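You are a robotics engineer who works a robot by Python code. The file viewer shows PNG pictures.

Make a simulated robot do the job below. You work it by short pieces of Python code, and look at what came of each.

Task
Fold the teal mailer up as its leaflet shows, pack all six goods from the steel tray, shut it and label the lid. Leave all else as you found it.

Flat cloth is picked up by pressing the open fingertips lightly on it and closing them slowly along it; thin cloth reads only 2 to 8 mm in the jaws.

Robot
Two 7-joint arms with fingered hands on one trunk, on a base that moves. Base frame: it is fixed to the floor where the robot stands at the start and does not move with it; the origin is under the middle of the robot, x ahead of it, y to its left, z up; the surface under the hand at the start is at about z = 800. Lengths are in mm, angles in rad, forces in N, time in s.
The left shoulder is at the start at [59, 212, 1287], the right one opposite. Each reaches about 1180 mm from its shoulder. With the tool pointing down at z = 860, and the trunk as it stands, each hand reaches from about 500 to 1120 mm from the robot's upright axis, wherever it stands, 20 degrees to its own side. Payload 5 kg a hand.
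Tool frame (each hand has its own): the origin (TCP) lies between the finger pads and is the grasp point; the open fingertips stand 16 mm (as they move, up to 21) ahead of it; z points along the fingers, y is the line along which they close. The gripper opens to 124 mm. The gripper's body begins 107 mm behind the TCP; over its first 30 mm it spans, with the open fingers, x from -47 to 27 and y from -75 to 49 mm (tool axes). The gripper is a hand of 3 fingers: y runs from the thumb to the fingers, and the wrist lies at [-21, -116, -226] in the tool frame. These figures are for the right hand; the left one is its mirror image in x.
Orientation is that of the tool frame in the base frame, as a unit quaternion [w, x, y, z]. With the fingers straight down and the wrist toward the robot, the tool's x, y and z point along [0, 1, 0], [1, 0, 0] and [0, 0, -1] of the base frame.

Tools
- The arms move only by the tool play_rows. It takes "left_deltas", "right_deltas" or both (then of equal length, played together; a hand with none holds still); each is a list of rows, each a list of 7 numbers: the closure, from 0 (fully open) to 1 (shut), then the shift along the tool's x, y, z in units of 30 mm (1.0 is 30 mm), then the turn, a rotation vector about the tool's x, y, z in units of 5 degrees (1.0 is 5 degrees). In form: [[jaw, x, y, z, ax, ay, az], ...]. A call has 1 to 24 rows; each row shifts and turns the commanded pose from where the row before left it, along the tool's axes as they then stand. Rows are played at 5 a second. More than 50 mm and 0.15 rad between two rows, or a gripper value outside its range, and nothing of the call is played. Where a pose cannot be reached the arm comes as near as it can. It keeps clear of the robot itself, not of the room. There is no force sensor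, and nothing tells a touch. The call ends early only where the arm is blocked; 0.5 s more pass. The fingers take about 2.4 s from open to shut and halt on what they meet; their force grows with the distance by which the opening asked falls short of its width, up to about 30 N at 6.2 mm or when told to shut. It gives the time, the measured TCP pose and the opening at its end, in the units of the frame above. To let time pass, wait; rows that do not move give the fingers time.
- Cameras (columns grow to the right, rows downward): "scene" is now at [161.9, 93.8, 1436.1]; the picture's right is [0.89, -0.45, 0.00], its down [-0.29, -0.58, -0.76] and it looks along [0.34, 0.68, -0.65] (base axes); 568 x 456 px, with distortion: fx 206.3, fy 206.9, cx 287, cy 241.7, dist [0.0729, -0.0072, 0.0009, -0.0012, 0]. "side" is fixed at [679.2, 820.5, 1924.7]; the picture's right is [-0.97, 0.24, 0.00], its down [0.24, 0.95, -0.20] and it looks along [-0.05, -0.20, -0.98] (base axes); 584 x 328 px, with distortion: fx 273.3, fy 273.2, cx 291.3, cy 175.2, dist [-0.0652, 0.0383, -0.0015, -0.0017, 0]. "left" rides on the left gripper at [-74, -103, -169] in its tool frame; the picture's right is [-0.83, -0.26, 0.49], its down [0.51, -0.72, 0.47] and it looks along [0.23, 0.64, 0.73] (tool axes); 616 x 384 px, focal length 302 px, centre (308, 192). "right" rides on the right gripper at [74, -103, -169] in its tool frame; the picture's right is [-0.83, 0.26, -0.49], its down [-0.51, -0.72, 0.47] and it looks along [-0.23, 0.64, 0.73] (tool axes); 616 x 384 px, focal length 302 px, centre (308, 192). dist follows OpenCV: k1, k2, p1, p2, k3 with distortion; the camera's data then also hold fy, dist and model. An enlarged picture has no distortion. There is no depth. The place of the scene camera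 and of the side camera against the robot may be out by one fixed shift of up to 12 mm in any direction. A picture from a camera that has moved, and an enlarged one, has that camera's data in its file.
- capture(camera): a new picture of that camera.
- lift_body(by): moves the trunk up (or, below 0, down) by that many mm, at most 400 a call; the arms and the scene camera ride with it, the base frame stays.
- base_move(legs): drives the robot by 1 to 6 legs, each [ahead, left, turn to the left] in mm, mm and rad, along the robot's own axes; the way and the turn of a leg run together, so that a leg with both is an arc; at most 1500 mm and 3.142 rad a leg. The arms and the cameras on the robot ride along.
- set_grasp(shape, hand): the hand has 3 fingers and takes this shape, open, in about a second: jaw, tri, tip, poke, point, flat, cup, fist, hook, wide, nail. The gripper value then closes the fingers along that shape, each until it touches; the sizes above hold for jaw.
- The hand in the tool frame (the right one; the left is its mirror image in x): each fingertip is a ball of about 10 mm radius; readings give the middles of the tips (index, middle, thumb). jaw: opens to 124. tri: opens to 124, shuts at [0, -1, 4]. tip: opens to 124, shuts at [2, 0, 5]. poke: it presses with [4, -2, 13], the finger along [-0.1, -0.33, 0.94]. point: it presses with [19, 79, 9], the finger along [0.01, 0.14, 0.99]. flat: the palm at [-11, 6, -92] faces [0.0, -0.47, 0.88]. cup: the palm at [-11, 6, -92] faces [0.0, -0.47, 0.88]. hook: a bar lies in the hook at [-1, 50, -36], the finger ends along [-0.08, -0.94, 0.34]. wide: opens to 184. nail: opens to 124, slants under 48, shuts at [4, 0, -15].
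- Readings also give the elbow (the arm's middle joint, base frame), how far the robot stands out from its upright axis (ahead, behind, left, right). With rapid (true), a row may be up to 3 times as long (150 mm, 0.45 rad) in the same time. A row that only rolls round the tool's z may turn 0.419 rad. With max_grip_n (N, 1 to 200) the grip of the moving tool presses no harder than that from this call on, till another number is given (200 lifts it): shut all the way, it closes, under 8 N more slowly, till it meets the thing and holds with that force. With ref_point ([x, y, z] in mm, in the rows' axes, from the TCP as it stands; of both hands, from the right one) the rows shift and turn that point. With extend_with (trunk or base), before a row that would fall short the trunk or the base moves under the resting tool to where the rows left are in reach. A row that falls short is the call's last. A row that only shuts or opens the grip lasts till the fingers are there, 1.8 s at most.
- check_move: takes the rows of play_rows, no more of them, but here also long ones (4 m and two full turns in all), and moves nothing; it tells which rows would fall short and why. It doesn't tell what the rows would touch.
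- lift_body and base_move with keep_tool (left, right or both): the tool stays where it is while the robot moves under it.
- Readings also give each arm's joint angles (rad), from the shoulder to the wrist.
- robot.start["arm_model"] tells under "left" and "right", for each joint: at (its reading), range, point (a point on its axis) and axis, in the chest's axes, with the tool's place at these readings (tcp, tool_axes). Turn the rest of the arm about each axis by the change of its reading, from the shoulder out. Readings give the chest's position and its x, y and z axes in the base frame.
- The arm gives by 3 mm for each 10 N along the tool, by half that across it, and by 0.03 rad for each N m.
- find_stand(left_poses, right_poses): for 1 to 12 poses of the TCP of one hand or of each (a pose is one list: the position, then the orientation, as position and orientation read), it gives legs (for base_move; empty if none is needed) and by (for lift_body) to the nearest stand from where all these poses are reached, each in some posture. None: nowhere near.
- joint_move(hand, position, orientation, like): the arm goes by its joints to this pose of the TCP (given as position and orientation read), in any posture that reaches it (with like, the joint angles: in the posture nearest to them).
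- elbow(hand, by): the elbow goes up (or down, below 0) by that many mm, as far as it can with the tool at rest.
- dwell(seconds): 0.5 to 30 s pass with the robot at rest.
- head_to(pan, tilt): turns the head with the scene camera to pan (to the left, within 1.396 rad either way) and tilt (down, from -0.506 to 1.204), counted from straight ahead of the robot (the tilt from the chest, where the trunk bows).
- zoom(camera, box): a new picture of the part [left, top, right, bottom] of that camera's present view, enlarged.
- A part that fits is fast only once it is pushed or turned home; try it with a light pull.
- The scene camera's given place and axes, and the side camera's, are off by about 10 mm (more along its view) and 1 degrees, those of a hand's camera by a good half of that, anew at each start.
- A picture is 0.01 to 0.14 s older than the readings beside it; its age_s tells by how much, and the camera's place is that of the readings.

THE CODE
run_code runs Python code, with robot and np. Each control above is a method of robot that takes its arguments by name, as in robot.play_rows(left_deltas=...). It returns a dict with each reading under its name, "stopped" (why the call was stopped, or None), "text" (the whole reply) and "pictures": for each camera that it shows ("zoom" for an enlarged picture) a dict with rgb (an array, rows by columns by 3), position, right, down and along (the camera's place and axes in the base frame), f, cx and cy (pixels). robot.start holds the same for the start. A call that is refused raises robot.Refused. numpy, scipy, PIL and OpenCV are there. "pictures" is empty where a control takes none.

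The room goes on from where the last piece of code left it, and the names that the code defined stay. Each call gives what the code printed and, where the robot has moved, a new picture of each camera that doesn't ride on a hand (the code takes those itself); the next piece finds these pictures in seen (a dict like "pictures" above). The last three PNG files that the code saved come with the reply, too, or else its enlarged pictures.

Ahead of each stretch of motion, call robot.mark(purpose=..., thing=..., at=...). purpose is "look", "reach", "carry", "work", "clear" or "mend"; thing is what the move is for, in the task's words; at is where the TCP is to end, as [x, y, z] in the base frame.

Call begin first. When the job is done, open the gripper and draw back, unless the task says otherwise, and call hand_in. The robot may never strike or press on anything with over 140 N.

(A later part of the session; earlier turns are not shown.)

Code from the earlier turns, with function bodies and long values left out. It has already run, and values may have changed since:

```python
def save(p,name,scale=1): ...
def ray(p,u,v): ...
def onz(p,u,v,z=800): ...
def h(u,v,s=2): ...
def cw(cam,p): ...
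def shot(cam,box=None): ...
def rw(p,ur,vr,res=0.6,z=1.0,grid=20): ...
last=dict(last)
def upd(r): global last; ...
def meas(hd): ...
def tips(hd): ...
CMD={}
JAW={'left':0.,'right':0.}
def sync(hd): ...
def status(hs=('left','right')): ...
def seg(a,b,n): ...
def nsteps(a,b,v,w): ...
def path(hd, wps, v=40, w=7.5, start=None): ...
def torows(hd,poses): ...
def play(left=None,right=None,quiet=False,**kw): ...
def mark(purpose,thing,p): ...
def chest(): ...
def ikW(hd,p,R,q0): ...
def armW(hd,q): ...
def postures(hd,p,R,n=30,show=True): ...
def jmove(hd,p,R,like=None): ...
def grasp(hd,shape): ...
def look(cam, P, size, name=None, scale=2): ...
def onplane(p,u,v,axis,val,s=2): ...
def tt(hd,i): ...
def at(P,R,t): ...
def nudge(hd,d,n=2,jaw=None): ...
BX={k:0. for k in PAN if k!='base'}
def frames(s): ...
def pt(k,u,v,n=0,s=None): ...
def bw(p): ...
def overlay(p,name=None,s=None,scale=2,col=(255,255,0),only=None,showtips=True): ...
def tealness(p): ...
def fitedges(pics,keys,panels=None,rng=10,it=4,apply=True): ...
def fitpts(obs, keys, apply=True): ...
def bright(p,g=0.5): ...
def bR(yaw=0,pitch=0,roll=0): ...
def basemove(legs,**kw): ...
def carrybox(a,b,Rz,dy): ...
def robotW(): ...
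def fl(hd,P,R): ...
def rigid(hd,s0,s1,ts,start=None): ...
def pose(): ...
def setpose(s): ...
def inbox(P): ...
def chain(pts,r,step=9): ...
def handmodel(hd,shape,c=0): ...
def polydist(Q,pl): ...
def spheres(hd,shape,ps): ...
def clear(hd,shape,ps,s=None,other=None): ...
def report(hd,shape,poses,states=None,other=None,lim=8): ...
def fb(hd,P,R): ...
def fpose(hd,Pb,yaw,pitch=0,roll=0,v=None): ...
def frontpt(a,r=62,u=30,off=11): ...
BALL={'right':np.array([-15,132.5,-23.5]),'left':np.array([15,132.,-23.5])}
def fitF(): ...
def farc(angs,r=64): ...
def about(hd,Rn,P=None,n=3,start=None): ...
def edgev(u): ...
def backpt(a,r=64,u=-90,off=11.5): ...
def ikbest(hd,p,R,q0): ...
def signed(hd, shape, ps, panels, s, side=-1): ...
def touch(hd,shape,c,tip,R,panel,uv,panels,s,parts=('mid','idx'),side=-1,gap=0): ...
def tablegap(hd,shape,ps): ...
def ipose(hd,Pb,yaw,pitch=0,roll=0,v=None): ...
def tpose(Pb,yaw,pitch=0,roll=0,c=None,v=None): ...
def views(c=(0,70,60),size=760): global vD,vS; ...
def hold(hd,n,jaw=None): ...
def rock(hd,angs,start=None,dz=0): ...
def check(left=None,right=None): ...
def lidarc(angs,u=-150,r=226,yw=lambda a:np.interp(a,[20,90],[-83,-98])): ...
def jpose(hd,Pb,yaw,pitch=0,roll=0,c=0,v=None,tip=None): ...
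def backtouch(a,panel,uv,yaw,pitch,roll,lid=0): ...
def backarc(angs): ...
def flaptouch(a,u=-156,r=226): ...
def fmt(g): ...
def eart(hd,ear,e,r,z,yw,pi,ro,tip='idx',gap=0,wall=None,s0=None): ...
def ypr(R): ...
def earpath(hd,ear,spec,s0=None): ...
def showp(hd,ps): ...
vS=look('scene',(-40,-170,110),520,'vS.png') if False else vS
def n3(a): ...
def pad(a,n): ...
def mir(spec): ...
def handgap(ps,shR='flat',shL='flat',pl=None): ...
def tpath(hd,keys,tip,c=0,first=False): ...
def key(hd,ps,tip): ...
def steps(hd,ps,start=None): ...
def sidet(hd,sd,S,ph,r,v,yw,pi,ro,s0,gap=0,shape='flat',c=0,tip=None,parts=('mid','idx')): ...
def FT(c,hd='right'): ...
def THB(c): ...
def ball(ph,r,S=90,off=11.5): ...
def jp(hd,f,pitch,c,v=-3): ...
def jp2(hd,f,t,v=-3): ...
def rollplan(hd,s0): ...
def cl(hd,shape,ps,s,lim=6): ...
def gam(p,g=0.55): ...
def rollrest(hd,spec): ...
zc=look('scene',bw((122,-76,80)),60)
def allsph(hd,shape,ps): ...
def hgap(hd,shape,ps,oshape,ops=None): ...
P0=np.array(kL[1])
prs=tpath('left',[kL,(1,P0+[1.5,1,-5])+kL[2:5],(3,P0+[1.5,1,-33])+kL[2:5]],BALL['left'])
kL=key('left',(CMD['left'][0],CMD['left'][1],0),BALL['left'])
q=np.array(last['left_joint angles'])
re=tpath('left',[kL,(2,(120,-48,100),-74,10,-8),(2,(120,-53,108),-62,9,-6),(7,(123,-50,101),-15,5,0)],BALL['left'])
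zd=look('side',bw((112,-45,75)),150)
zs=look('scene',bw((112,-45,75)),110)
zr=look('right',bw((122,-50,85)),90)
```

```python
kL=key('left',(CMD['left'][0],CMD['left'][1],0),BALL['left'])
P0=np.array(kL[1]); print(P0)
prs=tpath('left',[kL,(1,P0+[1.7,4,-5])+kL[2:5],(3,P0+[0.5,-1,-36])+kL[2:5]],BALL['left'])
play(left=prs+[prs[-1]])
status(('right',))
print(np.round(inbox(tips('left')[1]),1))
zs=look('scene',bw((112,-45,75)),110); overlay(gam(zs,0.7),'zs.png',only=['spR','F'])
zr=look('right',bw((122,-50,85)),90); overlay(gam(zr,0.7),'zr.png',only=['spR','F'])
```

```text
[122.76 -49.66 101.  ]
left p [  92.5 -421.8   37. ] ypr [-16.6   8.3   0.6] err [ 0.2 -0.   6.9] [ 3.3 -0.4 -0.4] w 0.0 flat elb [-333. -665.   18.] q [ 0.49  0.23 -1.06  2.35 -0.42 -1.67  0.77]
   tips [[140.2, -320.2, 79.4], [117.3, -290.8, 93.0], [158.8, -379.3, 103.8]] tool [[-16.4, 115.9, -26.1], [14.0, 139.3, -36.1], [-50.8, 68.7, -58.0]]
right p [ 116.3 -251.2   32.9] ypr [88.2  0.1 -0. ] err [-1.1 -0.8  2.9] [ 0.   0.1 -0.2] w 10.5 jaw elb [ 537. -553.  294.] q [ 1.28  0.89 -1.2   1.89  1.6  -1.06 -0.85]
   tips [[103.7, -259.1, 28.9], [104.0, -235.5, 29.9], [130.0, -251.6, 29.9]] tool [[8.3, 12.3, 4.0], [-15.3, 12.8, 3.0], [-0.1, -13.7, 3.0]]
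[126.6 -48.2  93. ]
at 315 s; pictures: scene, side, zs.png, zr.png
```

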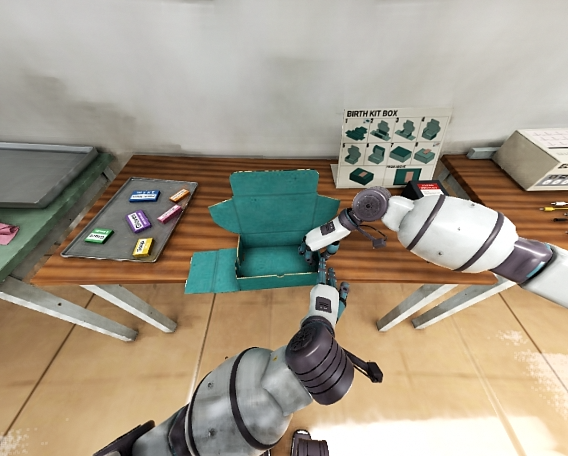

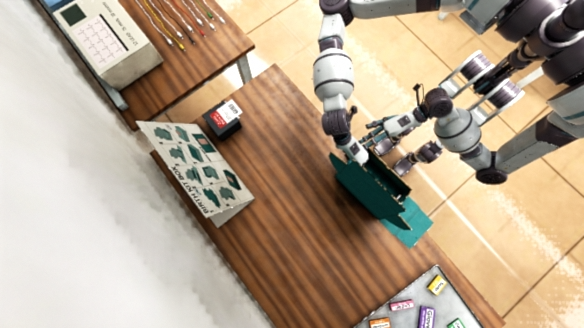

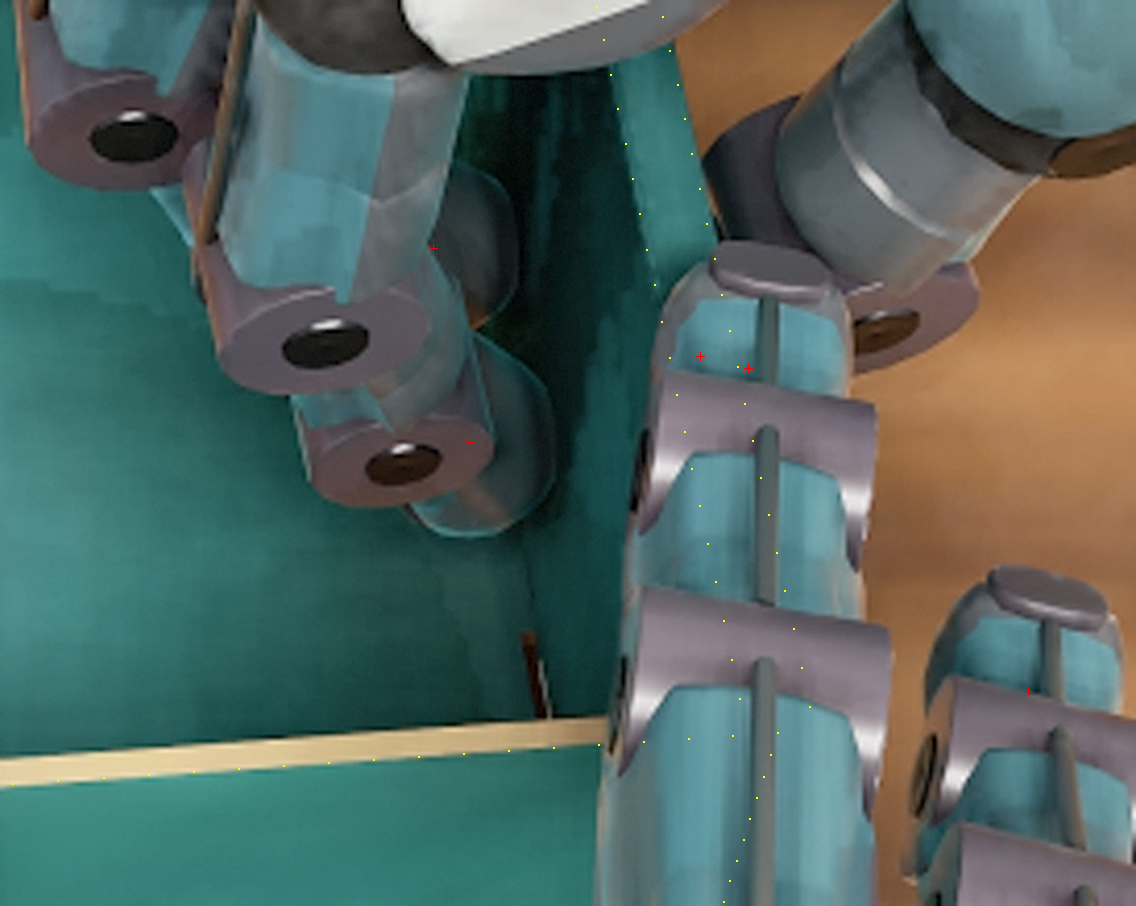

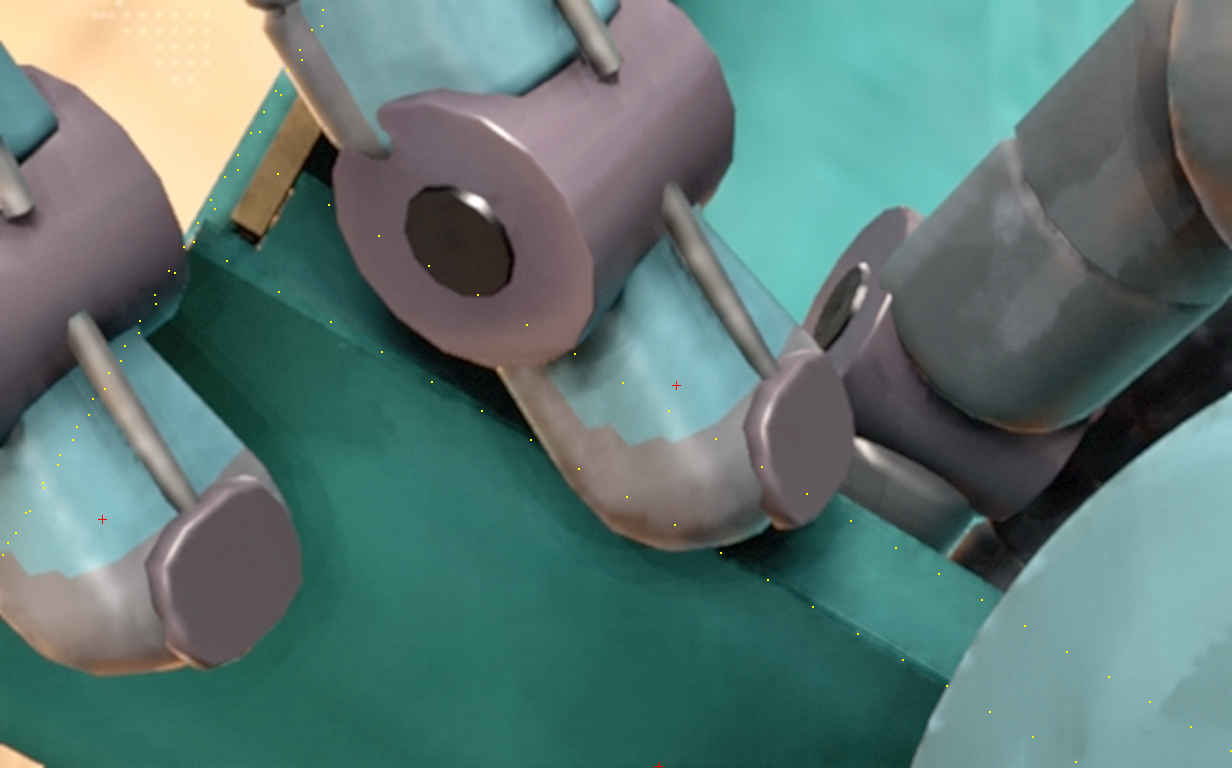

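```python
print([l for l in last['text'].split('\n') if not l.startswith(('left','right','chest','trunk','stands','head','robot'))])
def onv(p,px,py,v):
    o,d=ray(p,*h(px,py)) if False else (None,None)
def hitbox(p,px,py,axis,val):
    A=inbox(onz(p,*h(px,py),z=0)); Bq=inbox(onz(p,*h(px,py),z=100))
    t=(val-A[axis])/(Bq[axis]-A[axis]); return A+t*(Bq-A)
for px in [(550,435),(607,443),(549,446),(597,455)]:
    print(px,np.round(hitbox(zc,*px,1,-78.5),1))
for px in [(603,491),(631,491),(487,861),(510,862)]:
    print(px,np.round(hitbox(zc,*px,1,-83),1))
q=np.array(last['left_joint angles'])
for yw,pi in [(-10,35),(-20,35),(0,35),(-20,28),(-35,30)]:
    p=tpose((126,-62,100),yw,pi,0); r=ikbest('left',p[0],p[1],q)
    print(yw,pi,np.round(r[0],2),round(r[1],3),hgap('left','jaw',(p[0],p[1],1.0),'jaw',(CMD['right'][0],CMD['right'][1],0.92)))
```

```text
['clock: 314.6']
(550, 435) [120.9 -78.5  87.7]
(607, 443) [126.4 -78.5  85.4]
(549, 446) [121.1 -78.5  85.6]
(597, 455) [125.8 -78.5  83.3]
(603, 491) [125.3 -83.   84.9]
(631, 491) [127.9 -83.   84.5]
(487, 861) [125.8 -83.    8.1]
(510, 862) [128.2 -83.    7.5]
-10 35 [ 0.59  0.25 -1.09  2.24 -0.75 -1.39  0.94] 0.0 0.2
-20 35 [ 0.61  0.33 -1.05  2.28 -0.59 -1.24  0.89] 0.0 -1.1
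0 35 [ 0.58  0.16 -1.11  2.18 -0.9  -1.53  0.99] 0.0 2.4
-20 28 [ 0.63  0.29 -1.01  2.29 -0.45 -1.36  0.8 ] 0.0 -7.3
-35 30 [ 0.67  0.43 -0.98  2.31 -0.2  -1.11  0.7 ] 0.0 -6.4
at 315 s; pictures: none, as the robot has not moved
```

```python
def hparts(hd,shape,ps,oshape,ops=None,lim=25):
    o='right' if hd=='left' else 'left'
    ops=ops or (CMD[o][0],CMD[o][1],JAW[o])
    f=lambda v: np.c_[np.array(v[0]),v[1]] if isinstance(v,tuple) else np.array(v)
    A=spheres(o,oshape,ops); Bq=spheres(hd,shape,ps); out={}
    for a,va in A.items():
        for b,vb in Bq.items():
            va_,vb_=f(va),f(vb)
            d=(np.linalg.norm(va_[:,None,:3]-vb_[None,:,:3],axis=2)-va_[:,None,3]-vb_[None,:,3]).min()
            if d<lim: out[b+'/'+a]=round(float(d))
    return out
RO=(meas('right')[0],meas('right')[1],0.92)
for yw,pi,ro,v in [(-10,35,0,-62),(-10,42,0,-62),(-10,48,0,-62),(-10,42,0,-68),(-10,42,15,-65),(-10,42,-15,-65),(20,40,0,-65)]:
    p=tpose((127,v,98),yw,pi,ro); r=ikbest('left',p[0],p[1],q)
    print(yw,pi,ro,v,np.round(r[0],2),round(r[1],3),hparts('left','jaw',(p[0],p[1],1.0),'jaw',RO),np.round(p[1]@np.array([0.1,-0.33,0.94]),2))
```

```text
-10 35 0 -62 [ 0.59  0.25 -1.09  2.24 -0.76 -1.39  0.94] 0.0 {'idx/palm': 10, 'mid/palm': 0, 'mid/idx': 24, 'idx/th': 13, 'mid/th': 25} [-0.05  0.28 -0.96]
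-10 42 0 -62 [ 0.57  0.28 -1.12  2.21 -0.91 -1.3   1.04] 0.0 {'idx/palm': 16, 'mid/palm': 5, 'idx/th': 18} [-0.02  0.4  -0.92]
-10 48 0 -62 [ 0.55  0.3  -1.15  2.18 -1.04 -1.24  1.13] 0.0 {'idx/palm': 21, 'mid/palm': 9, 'idx/th': 21} [-0.01  0.49 -0.87]
-10 42 0 -68 [ 0.56  0.28 -1.13  2.22 -0.92 -1.31  1.04] 0.0 {'idx/palm': 22, 'mid/palm': 11, 'idx/th': 23} [-0.02  0.4  -0.92]
-10 42 15 -65 [ 0.64  0.18 -1.22  2.12 -1.05 -1.56  0.92] 0.0 {'idx/palm': 21, 'mid/palm': 12, 'idx/th': 17} [-0.27  0.4  -0.88]
-10 42 -15 -65 [ 0.49  0.37 -1.    2.26 -0.75 -1.01  1.14] 0.0 {'idx/palm': 16, 'mid/palm': 3, 'mid/idx': 22, 'idx/th': 23} [ 0.22  0.34 -0.91]
20 40 0 -65 [ 0.58  0.   -1.15  2.   -1.22 -1.76  1.11] 0.0 {'idx/palm': 11, 'mid/palm': 14, 'idx/th': 17} [-0.21  0.3  -0.93]
at 315 s; pictures: none, as the robot has not moved
```

```python
print(np.round(inbox(CMD['left'][0]),1))
upL=path('left',[tpose((102,-181,72),-15,7,0,0),tpose((108,-178,112),-12,26,0,0)],v=24)
print([hgap('left','flat',p,'jaw',RO) for p in upL])
PK=np.array([-4,-2,13.])
Rk=bR(-10,40,0)
hov=(bw((122.5,-66,96))-Rk@PK,Rk,0)
print(np.round(inbox(hov[0]),1))
toK=path('left',[(bw((120,-110,116)),bR(-10,38,0),0),hov],v=30,start=upL[-1])
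print(check(left=upL+toK))
mark('mend','top of the right inner wall of the teal mailer',hov[0])
play(left=upL,quiet=True)
grasp('left','poke')
toK=path('left',[(bw((120,-110,116)),bR(-10,38,0),0),hov],v=30)
play(left=toK)
print([np.round(inbox(t),1) for t in tips('left')])
zs=look('scene',bw((112,-55,85)),130); overlay(gam(zs,0.7),'zs.png',only=['spR','F'])
zr=look('right',bw((122,-60,90)),100); overlay(gam(zr,0.7),'zr.png',only=['spR','F'])
zl=look('left',bw((122,-60,85)),120); overlay(gam(zl,0.7),'zl.png',only=['spR','F'])
```

```text
[ 104.3 -179.6   30.1]
[29.9, 21.9, 12.5, 17.1, 32.6]
[117.4 -72.  107.2]
True
left p [ 106.8 -316.   109.6] ypr [-11.   40.   -0.1] err [-0.8 -1.5  2.4] [-0.  -0.1  0.1] w 0.0 poke elb [-363. -610.   35.] q [ 0.61  0.31 -1.16  2.27 -0.85 -1.39  1.03]
   tips [[110.8, -313.0, 107.1], [86.5, -352.1, 150.9], [109.1, -352.3, 145.8]] tool [[-3.4, 1.2, 4.3], [12.9, -3.6, -56.9], [-9.3, -3.7, -50.4]]
[array([120.6, -70.5, 107.1]), array([  97.1, -110.1,  150.9]), array([ 119.7, -109.8,  145.8])]
at 319 s; pictures: scene, side, zs.png, zr.png, zl.png
```

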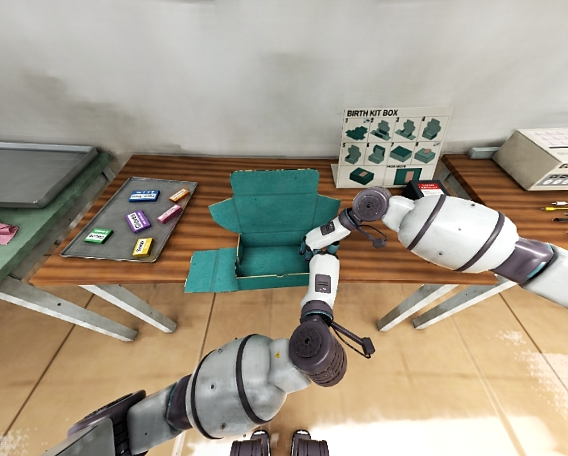

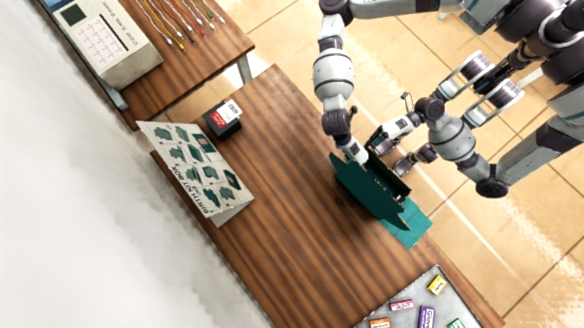

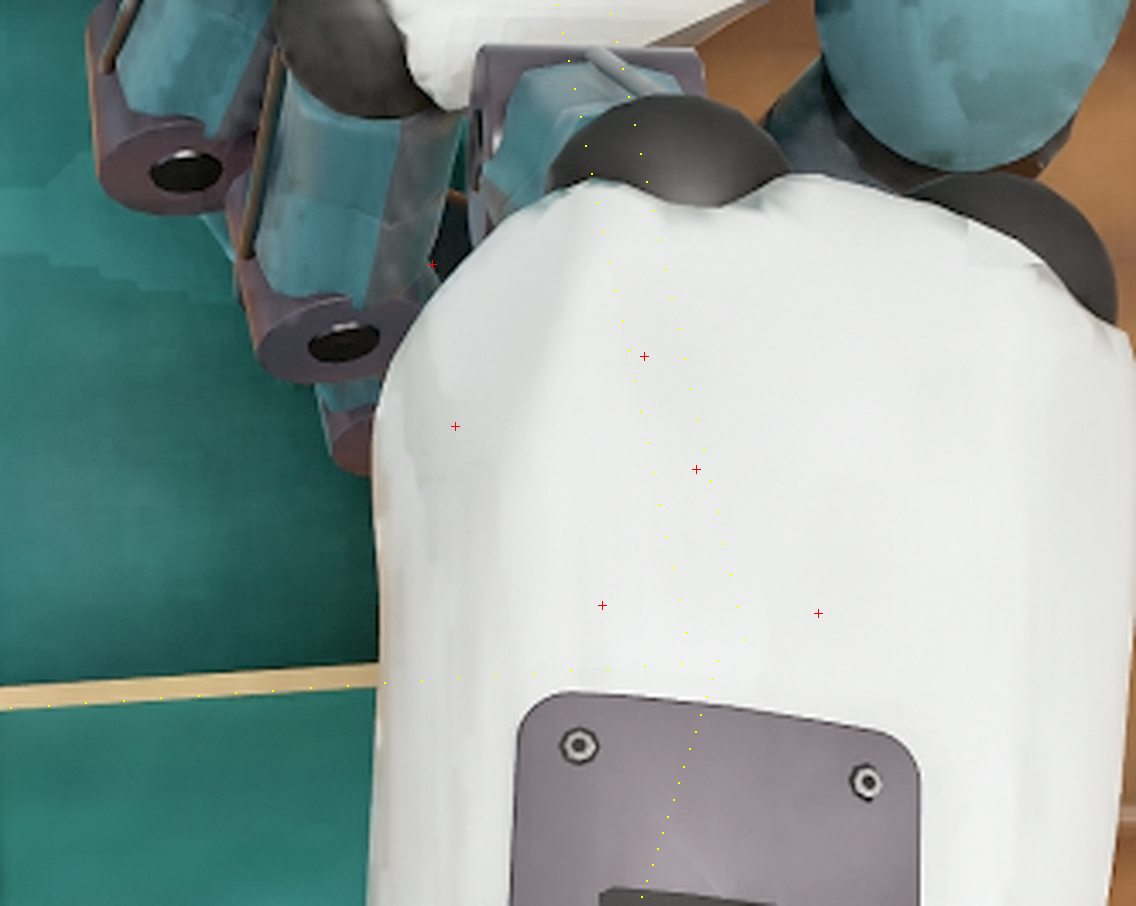

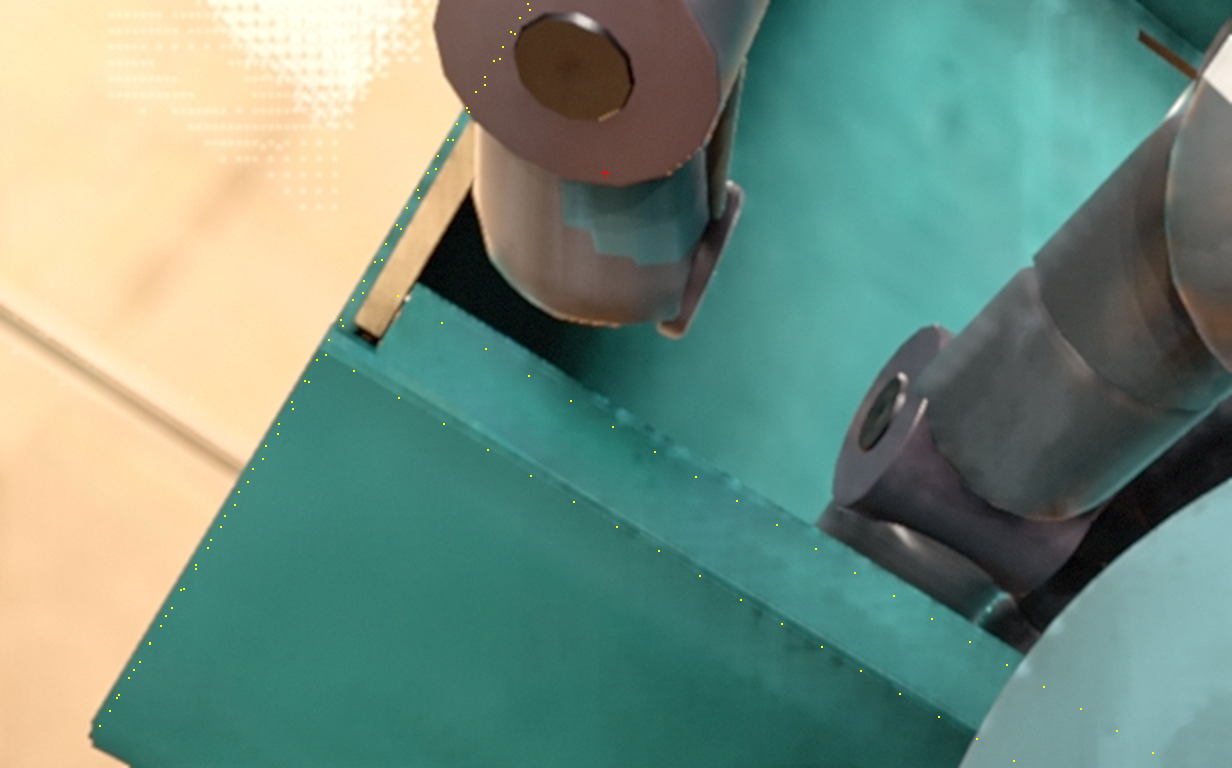

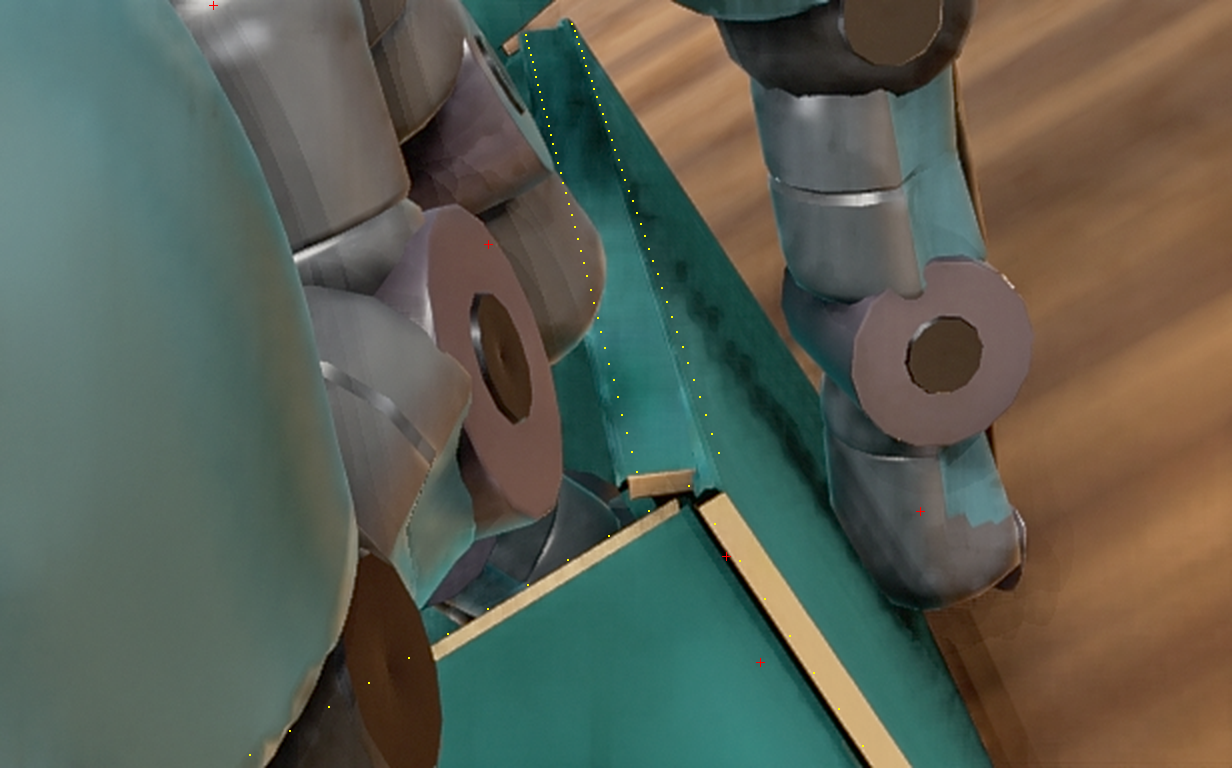

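```python
def bnudge(hd,d,start=None,jaw=None):
    p=start or (CMD[hd][0],CMD[hd][1],JAW[hd])
    return (bw(inbox(p[0])+np.array(d,float)),p[1],p[2] if jaw is None else jaw)
a=bnudge('left',(1,5,-7)); b=bnudge('left',(1,6,-13)); c_=bnudge('left',(1,7,-18)); d=bnudge('left',(1,8,-23))
play(left=[a,b,c_,d,d])
status(('right',))
print([l for l in last['text'].split('\n') if not l.startswith(('left','right','chest','trunk','stands','head','robot'))])
print([np.round(inbox(t),1) for t in tips('left')])
zr=look('right',bw((122,-60,90)),100); overlay(gam(zr,0.7),'zr.png',only=['spR','F'])
zl=look('left',bw((122,-70,80)),80); overlay(gam(zl,0.7),'zl.png',only=['spR','F'])
```

```text
left p [ 109.7 -310.6   92.5] ypr [-10.9  40.6  -0.6] err [ 1.  -4.1  8.3] [ 0.5 -0.5 -0.1] w 0.0 poke elb [-364. -608.   38.] q [ 0.61  0.32 -1.17  2.23 -0.87 -1.36  1.07]
   tips [[114.8, -305.7, 90.5], [89.0, -347.0, 133.2], [111.6, -347.3, 128.4]] tool [[-4.0, 3.1, 5.3], [12.9, -3.6, -56.9], [-9.3, -3.7, -50.4]]
right p [ 117.1 -251.6   33.3] ypr [88.2  0.1  0.1] err [-0.2 -1.2  3.3] [-0.1  0.1 -0.2] w 10.5 jaw elb [ 537. -554.  288.] q [ 1.29  0.89 -1.2   1.89  1.6  -1.06 -0.85]
   tips [[103.9, -259.2, 28.9], [105.2, -235.6, 29.9], [130.0, -250.9, 30.7]] tool [[8.0, 13.0, 4.4], [-15.6, 12.4, 3.4], [-1.1, -12.9, 2.6]]
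['clock: 320.1']
[array([124.4, -63.1,  90.5]), array([  99.5, -105. ,  133.2]), array([ 122.1, -104.8,  128.4])]
at 320 s; pictures: scene, side, zr.png, zl.png
```

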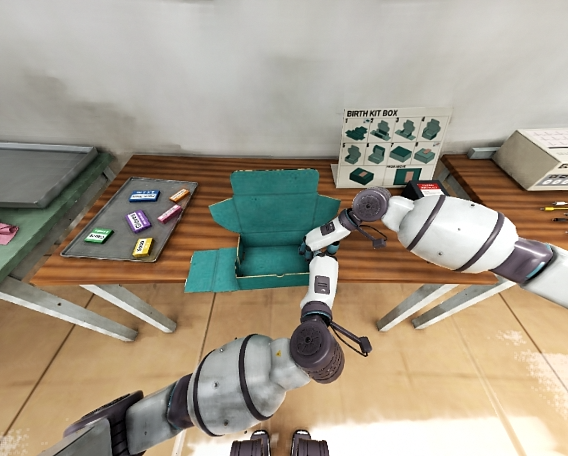

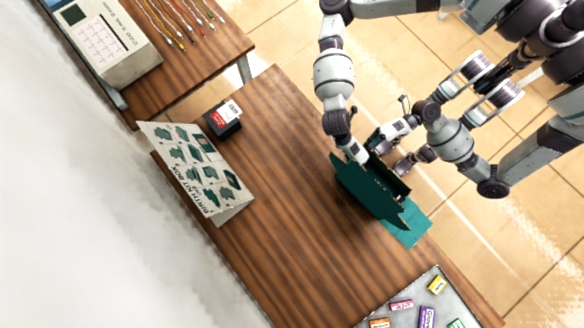

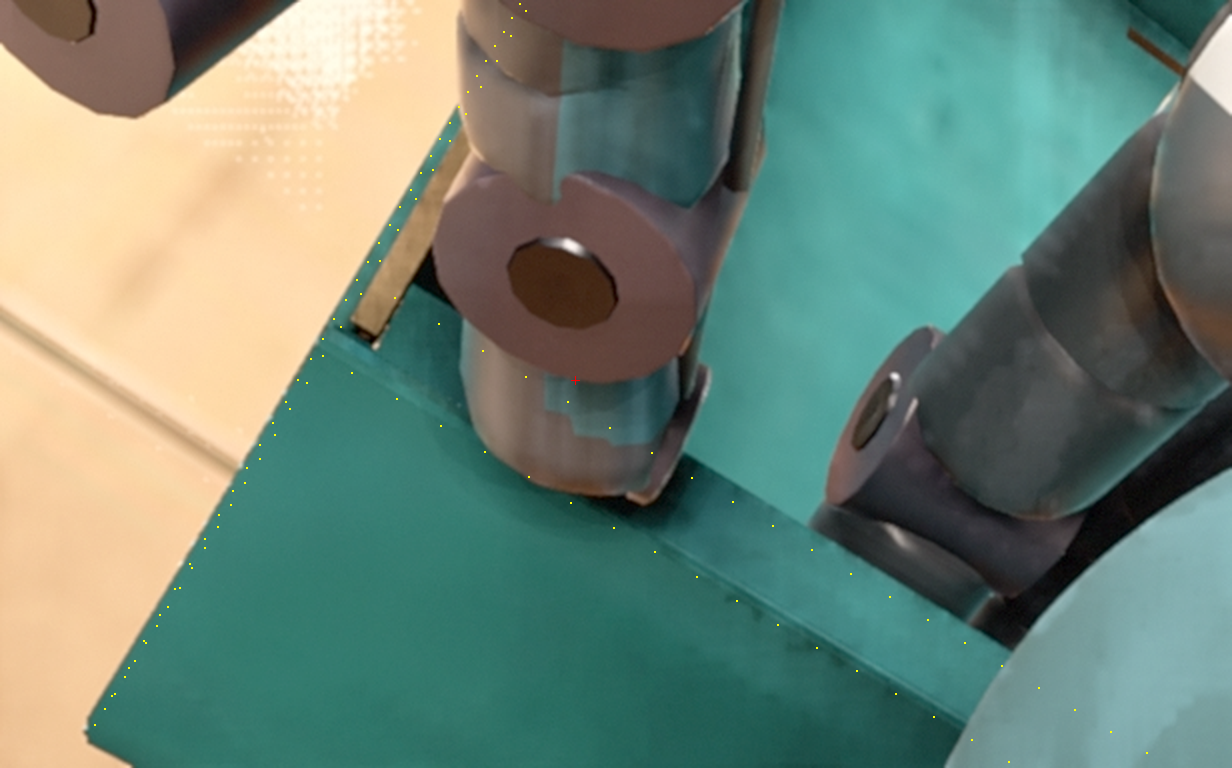

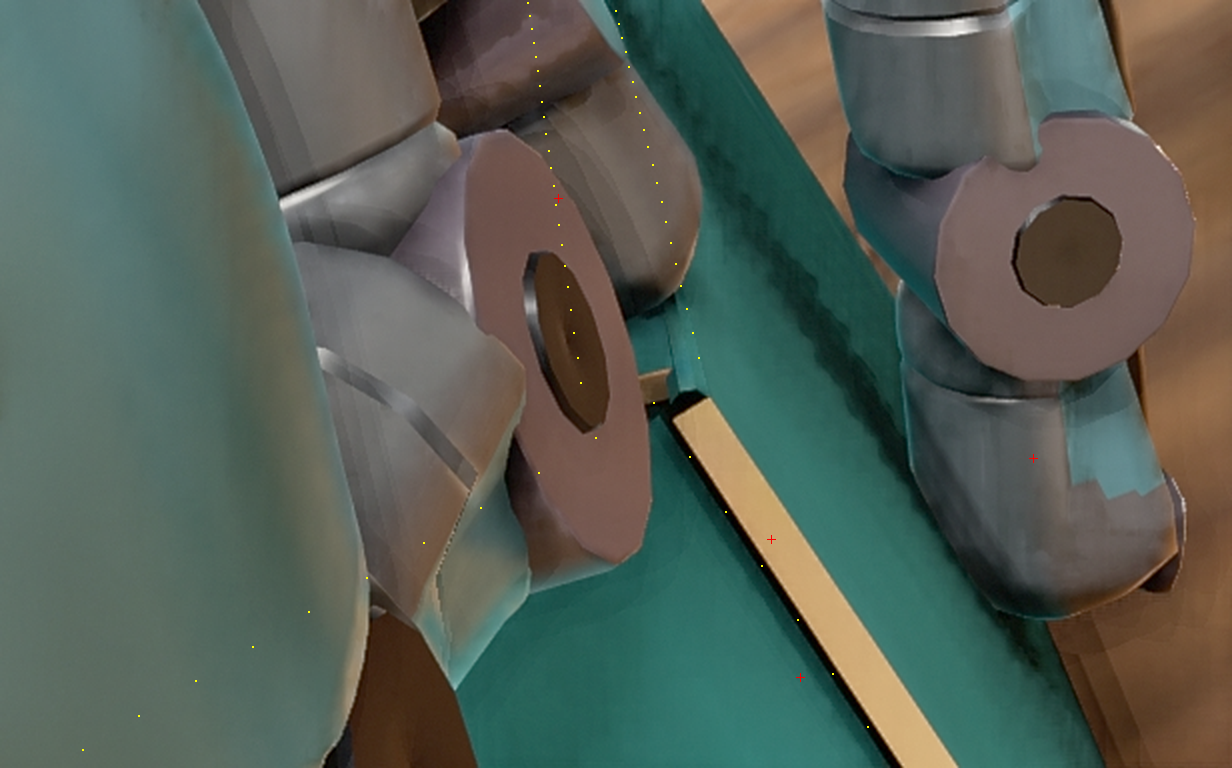

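```python
a=bnudge('left',(-2,0,-2)); b=bnudge('left',(-3.5,1,-7))
play(left=[a,b,b])
status(('right',))
print([l for l in last['text'].split('\n') if not l.startswith(('left','right','chest','trunk','stands','head','robot'))])
print([np.round(inbox(t),1) for t in tips('left')])
zr=look('right',bw((122,-60,90)),100); overlay(gam(zr,0.7),'zr.png',only=['spR','F'])
zl=look('left',bw((122,-75,80)),50); save(gam(zl,0.6),'zl.png',2)
```

```text
left p [ 107.  -311.8   92.2] ypr [-10.8  41.1  -1.2] err [ 1.7 -6.4 15. ] [ 0.9 -1.1 -0.5] w 0.0 poke elb [-373. -612.   36.] q [ 0.61  0.33 -1.16  2.23 -0.87 -1.34  1.09]
   tips [[112.1, -306.9, 90.3], [85.6, -348.3, 132.5], [108.3, -348.7, 127.9]] tool [[-4.0, 3.1, 5.3], [12.9, -3.6, -56.9], [-9.3, -3.7, -50.4]]
right p [ 116.6 -251.3   32.6] ypr [88.2  0.1  0.1] err [-0.7 -0.9  2.6] [-0.1  0.1 -0.2] w 10.5 jaw elb [ 537. -553.  288.] q [ 1.29  0.89 -1.2   1.89  1.6  -1.06 -0.85]
   tips [[103.3, -258.9, 28.2], [104.7, -235.3, 29.2], [128.3, -251.5, 30.3]] tool [[8.0, 13.0, 4.4], [-15.6, 12.4, 3.4], [-0.2, -11.7, 2.3]]
['clock: 321.1']
[array([121.8, -64.4,  90.3]), array([  96.1, -106.3,  132.5]), array([ 118.8, -106.3,  127.9])]
at 321 s; pictures: scene, side, zr.png, zl.png
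```

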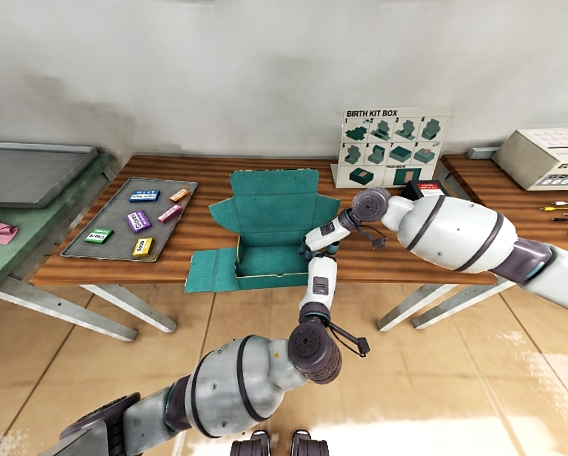

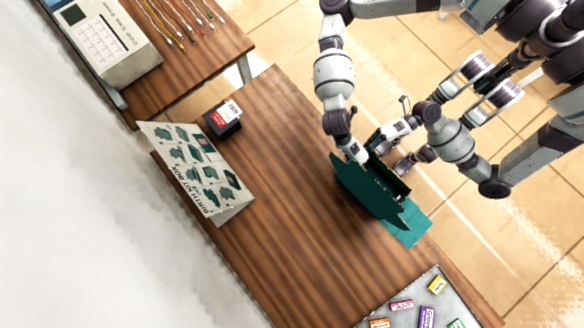

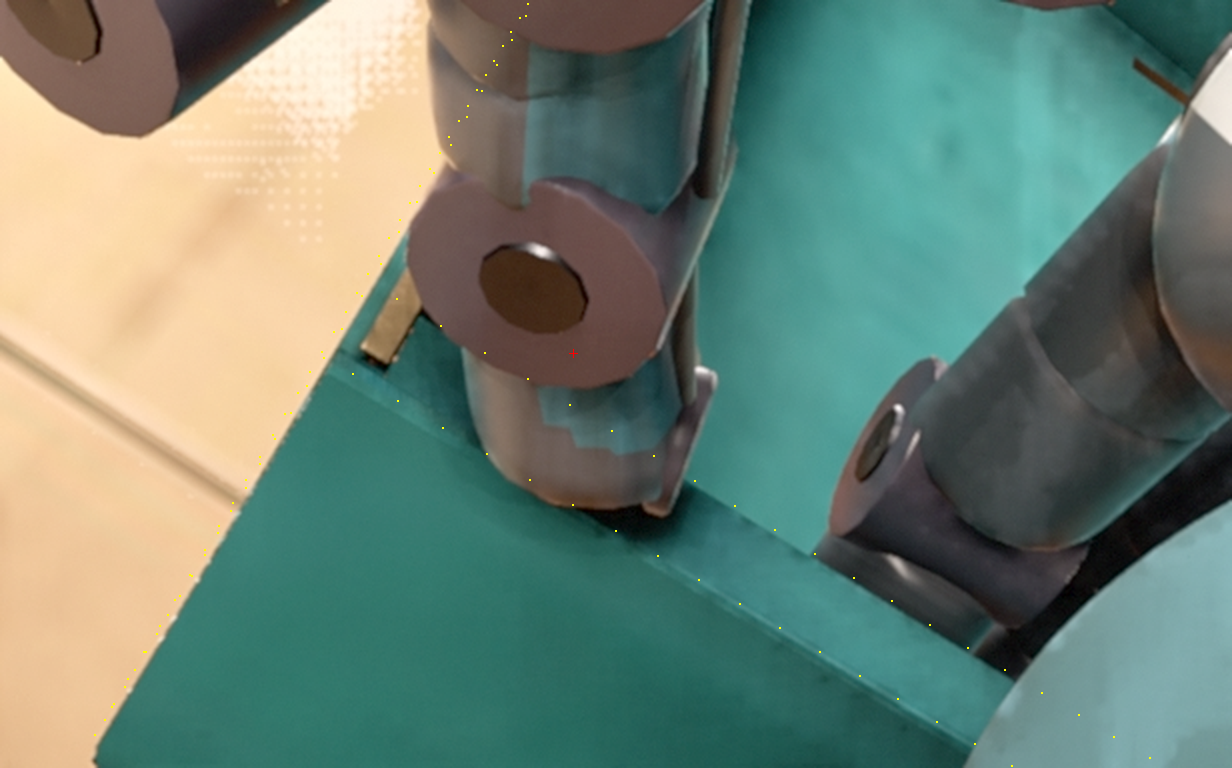

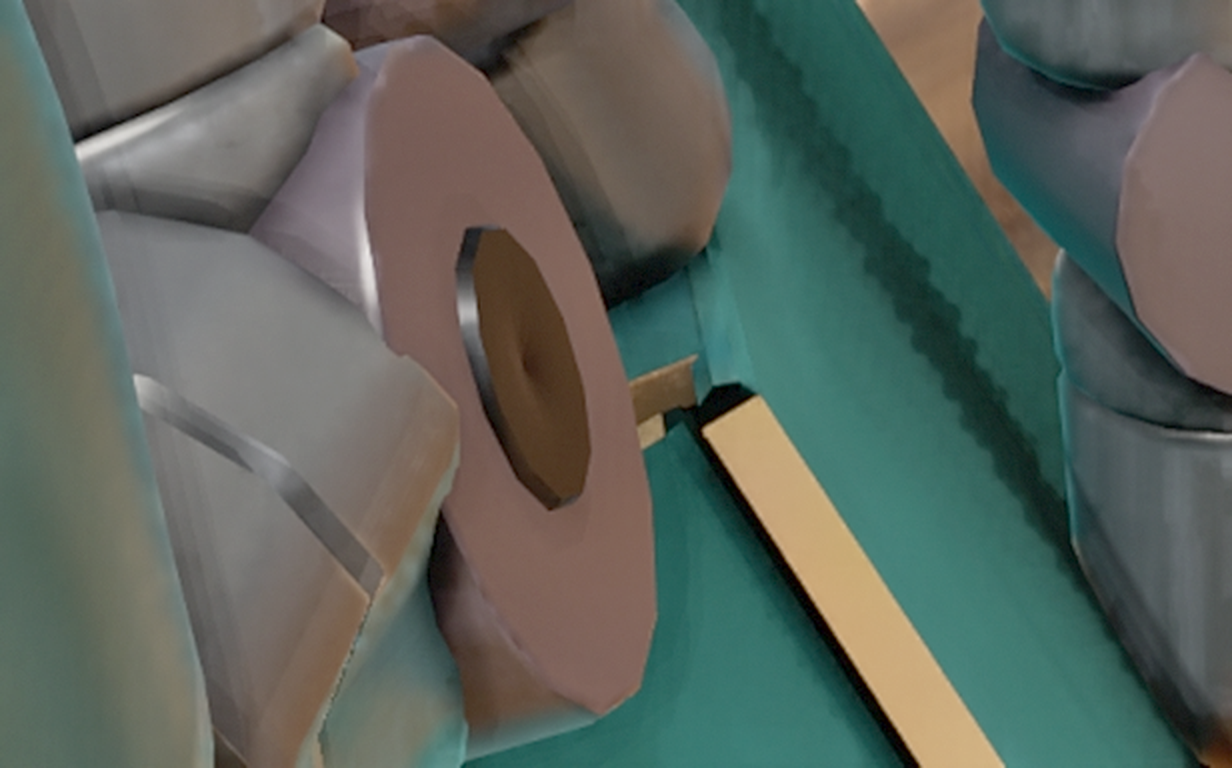

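```python
for px in [(630,381),(696,356),(638,420),(694,403)]:
    print(px,np.round(hitbox(zl,*px,1,-78.5),2))
for px in [(703,430),(758,396)]:
    print('outer',px,np.round(hitbox(zl,*px,1,-83),2))
for px in [(641,423),(662,414),(644,448),(665,436)]:
    print('front',px,np.round(hitbox(zl,*px,2,82),2))
zr=look('right',bw((122,-76,82)),40); save(gam(zr,0.6),'zr.png',2)
zd=look('side',bw((122,70,80)),60); save(gam(zd,0.5),'zd.png',2)
zs=look('scene',bw((118,-42,5)),60); save(gam(zs,0.5),'zs.png',2)
```

```text
(630, 381) [123.02 -78.5   81.24]
(696, 356) [125.81 -78.5   80.71]
(638, 420) [122.43 -78.5   79.67]
(694, 403) [124.71 -78.5   79.07]
outer (703, 430) [125.05 -83.    79.67]
outer (758, 396) [127.61 -83.    79.7 ]
front (641, 423) [123.44 -85.02  82.  ]
front (662, 414) [124.37 -85.35  82.  ]
front (644, 448) [123.37 -87.42  82.  ]
front (665, 436) [124.31 -87.47  82.  ]
at 321 s; pictures: zr.png, zd.png, zs.png
```

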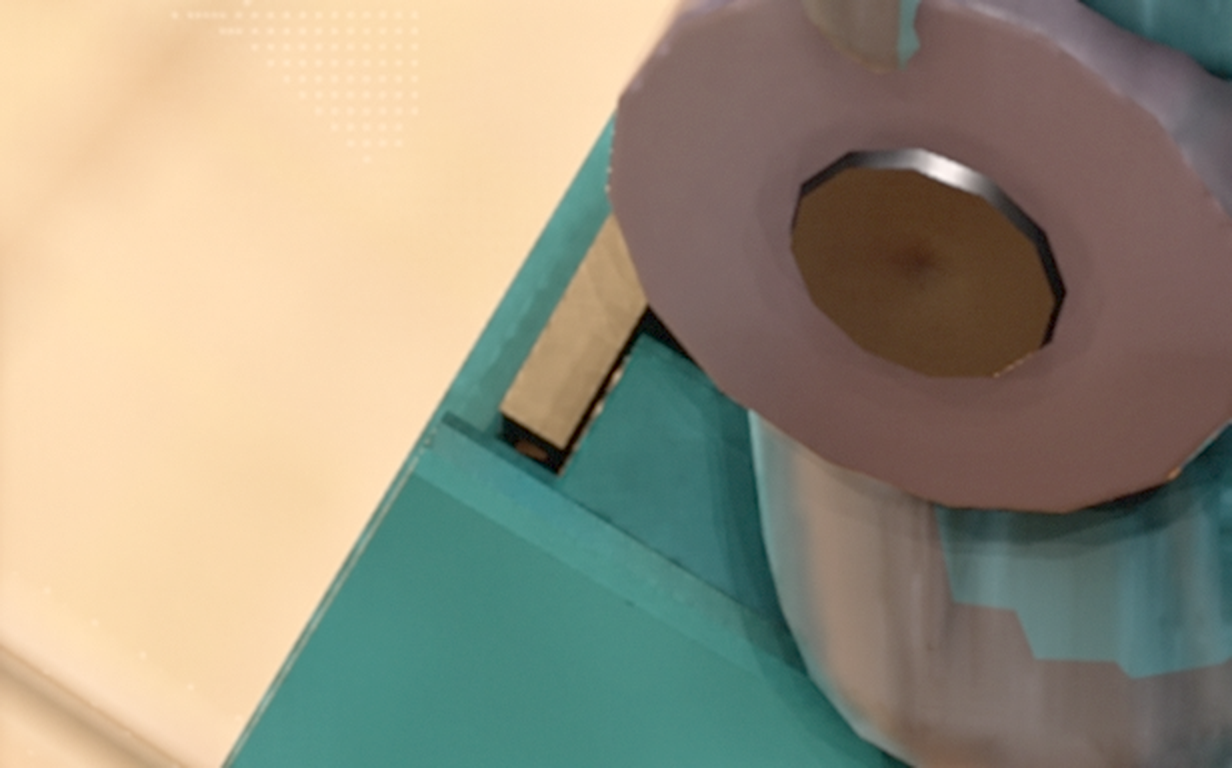

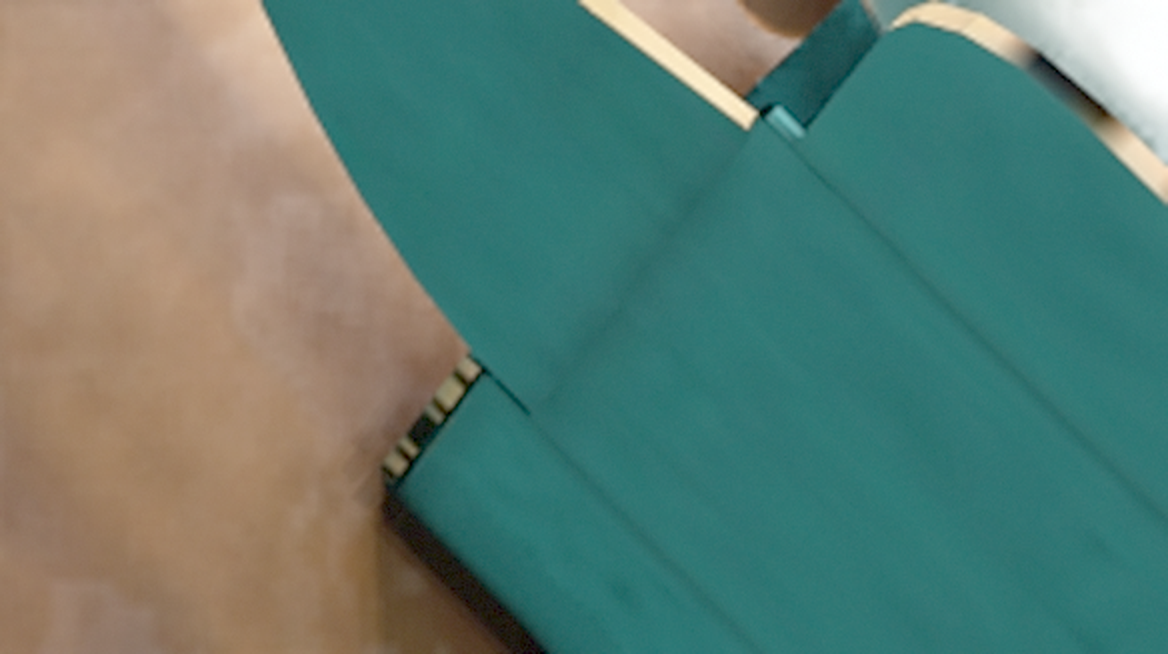

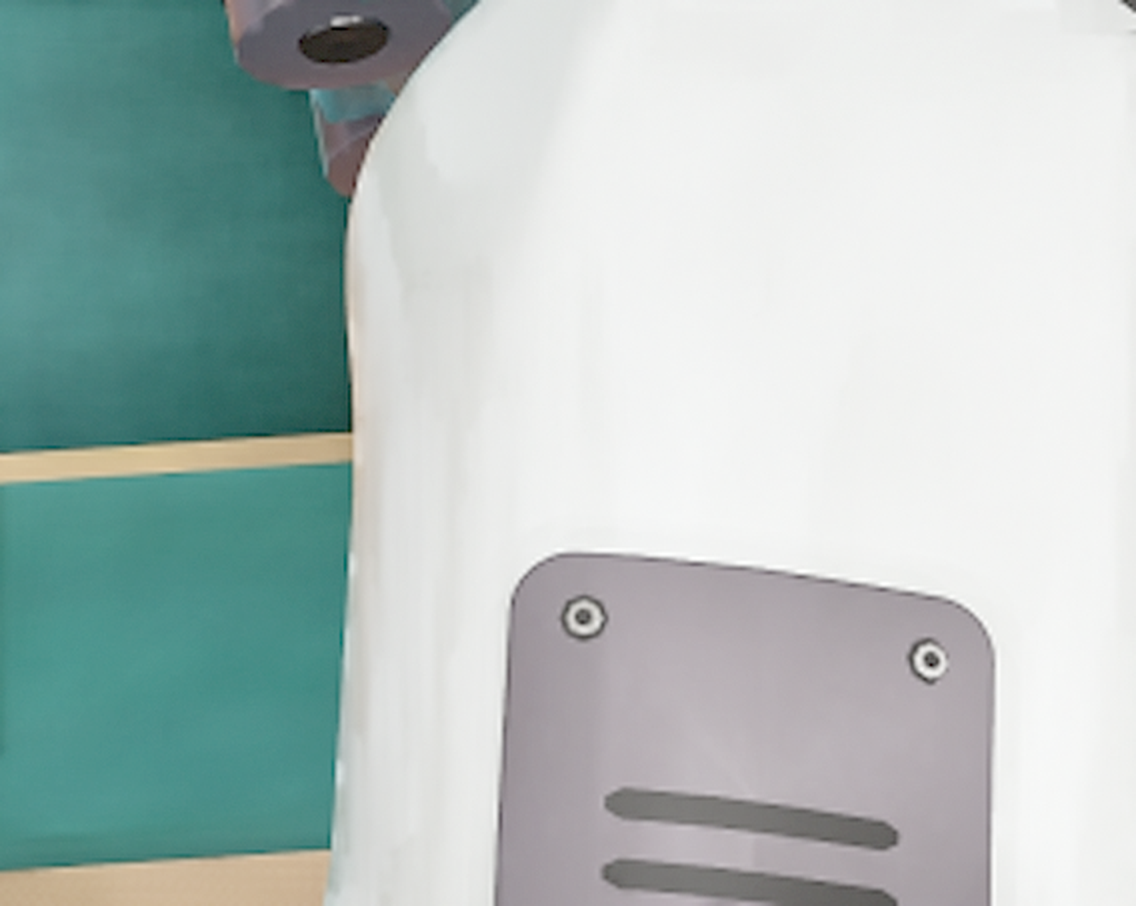

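```python
a=bnudge('left',(1,-4,12)); b=bnudge('left',(2,-9,32))
play(left=[a,b])
status(('right',))
zl=look('left',bw((122,-75,80)),50); save(gam(zl,0.6),'zl.png',2)
zr=look('right',bw((122,-76,82)),40); save(gam(zr,0.6),'zr.png',2)
```

```text
left p [ 106.9 -316.1  108. ] ypr [-11.1  40.2  -0.2] err [-0.2 -1.7 -1.2] [ 0.2 -0.2 -0.1] w 0.0 poke elb [-363. -609.   36.] q [ 0.62  0.31 -1.16  2.27 -0.85 -1.39  1.03]
   tips [[111.8, -316.2, 105.1], [86.4, -352.3, 149.1], [108.2, -353.1, 142.8]] tool [[-4.8, -1.2, 2.8], [12.9, -3.6, -56.9], [-8.6, -5.0, -49.8]]
right p [ 116.9 -251.4   31.1] ypr [88.2  0.   0.1] err [-0.5 -1.   1.1] [-0.1  0.  -0.2] w 10.6 jaw elb [ 538. -555.  291.] q [ 1.29  0.89 -1.2   1.89  1.6  -1.06 -0.85]
   tips [[103.6, -259.0, 26.7], [105.0, -235.4, 27.7], [130.1, -251.3, 28.2]] tool [[8.0, 13.0, 4.4], [-15.6, 12.4, 3.4], [-0.6, -13.2, 2.9]]
at 322 s; pictures: scene, side, zl.png, zr.png
```

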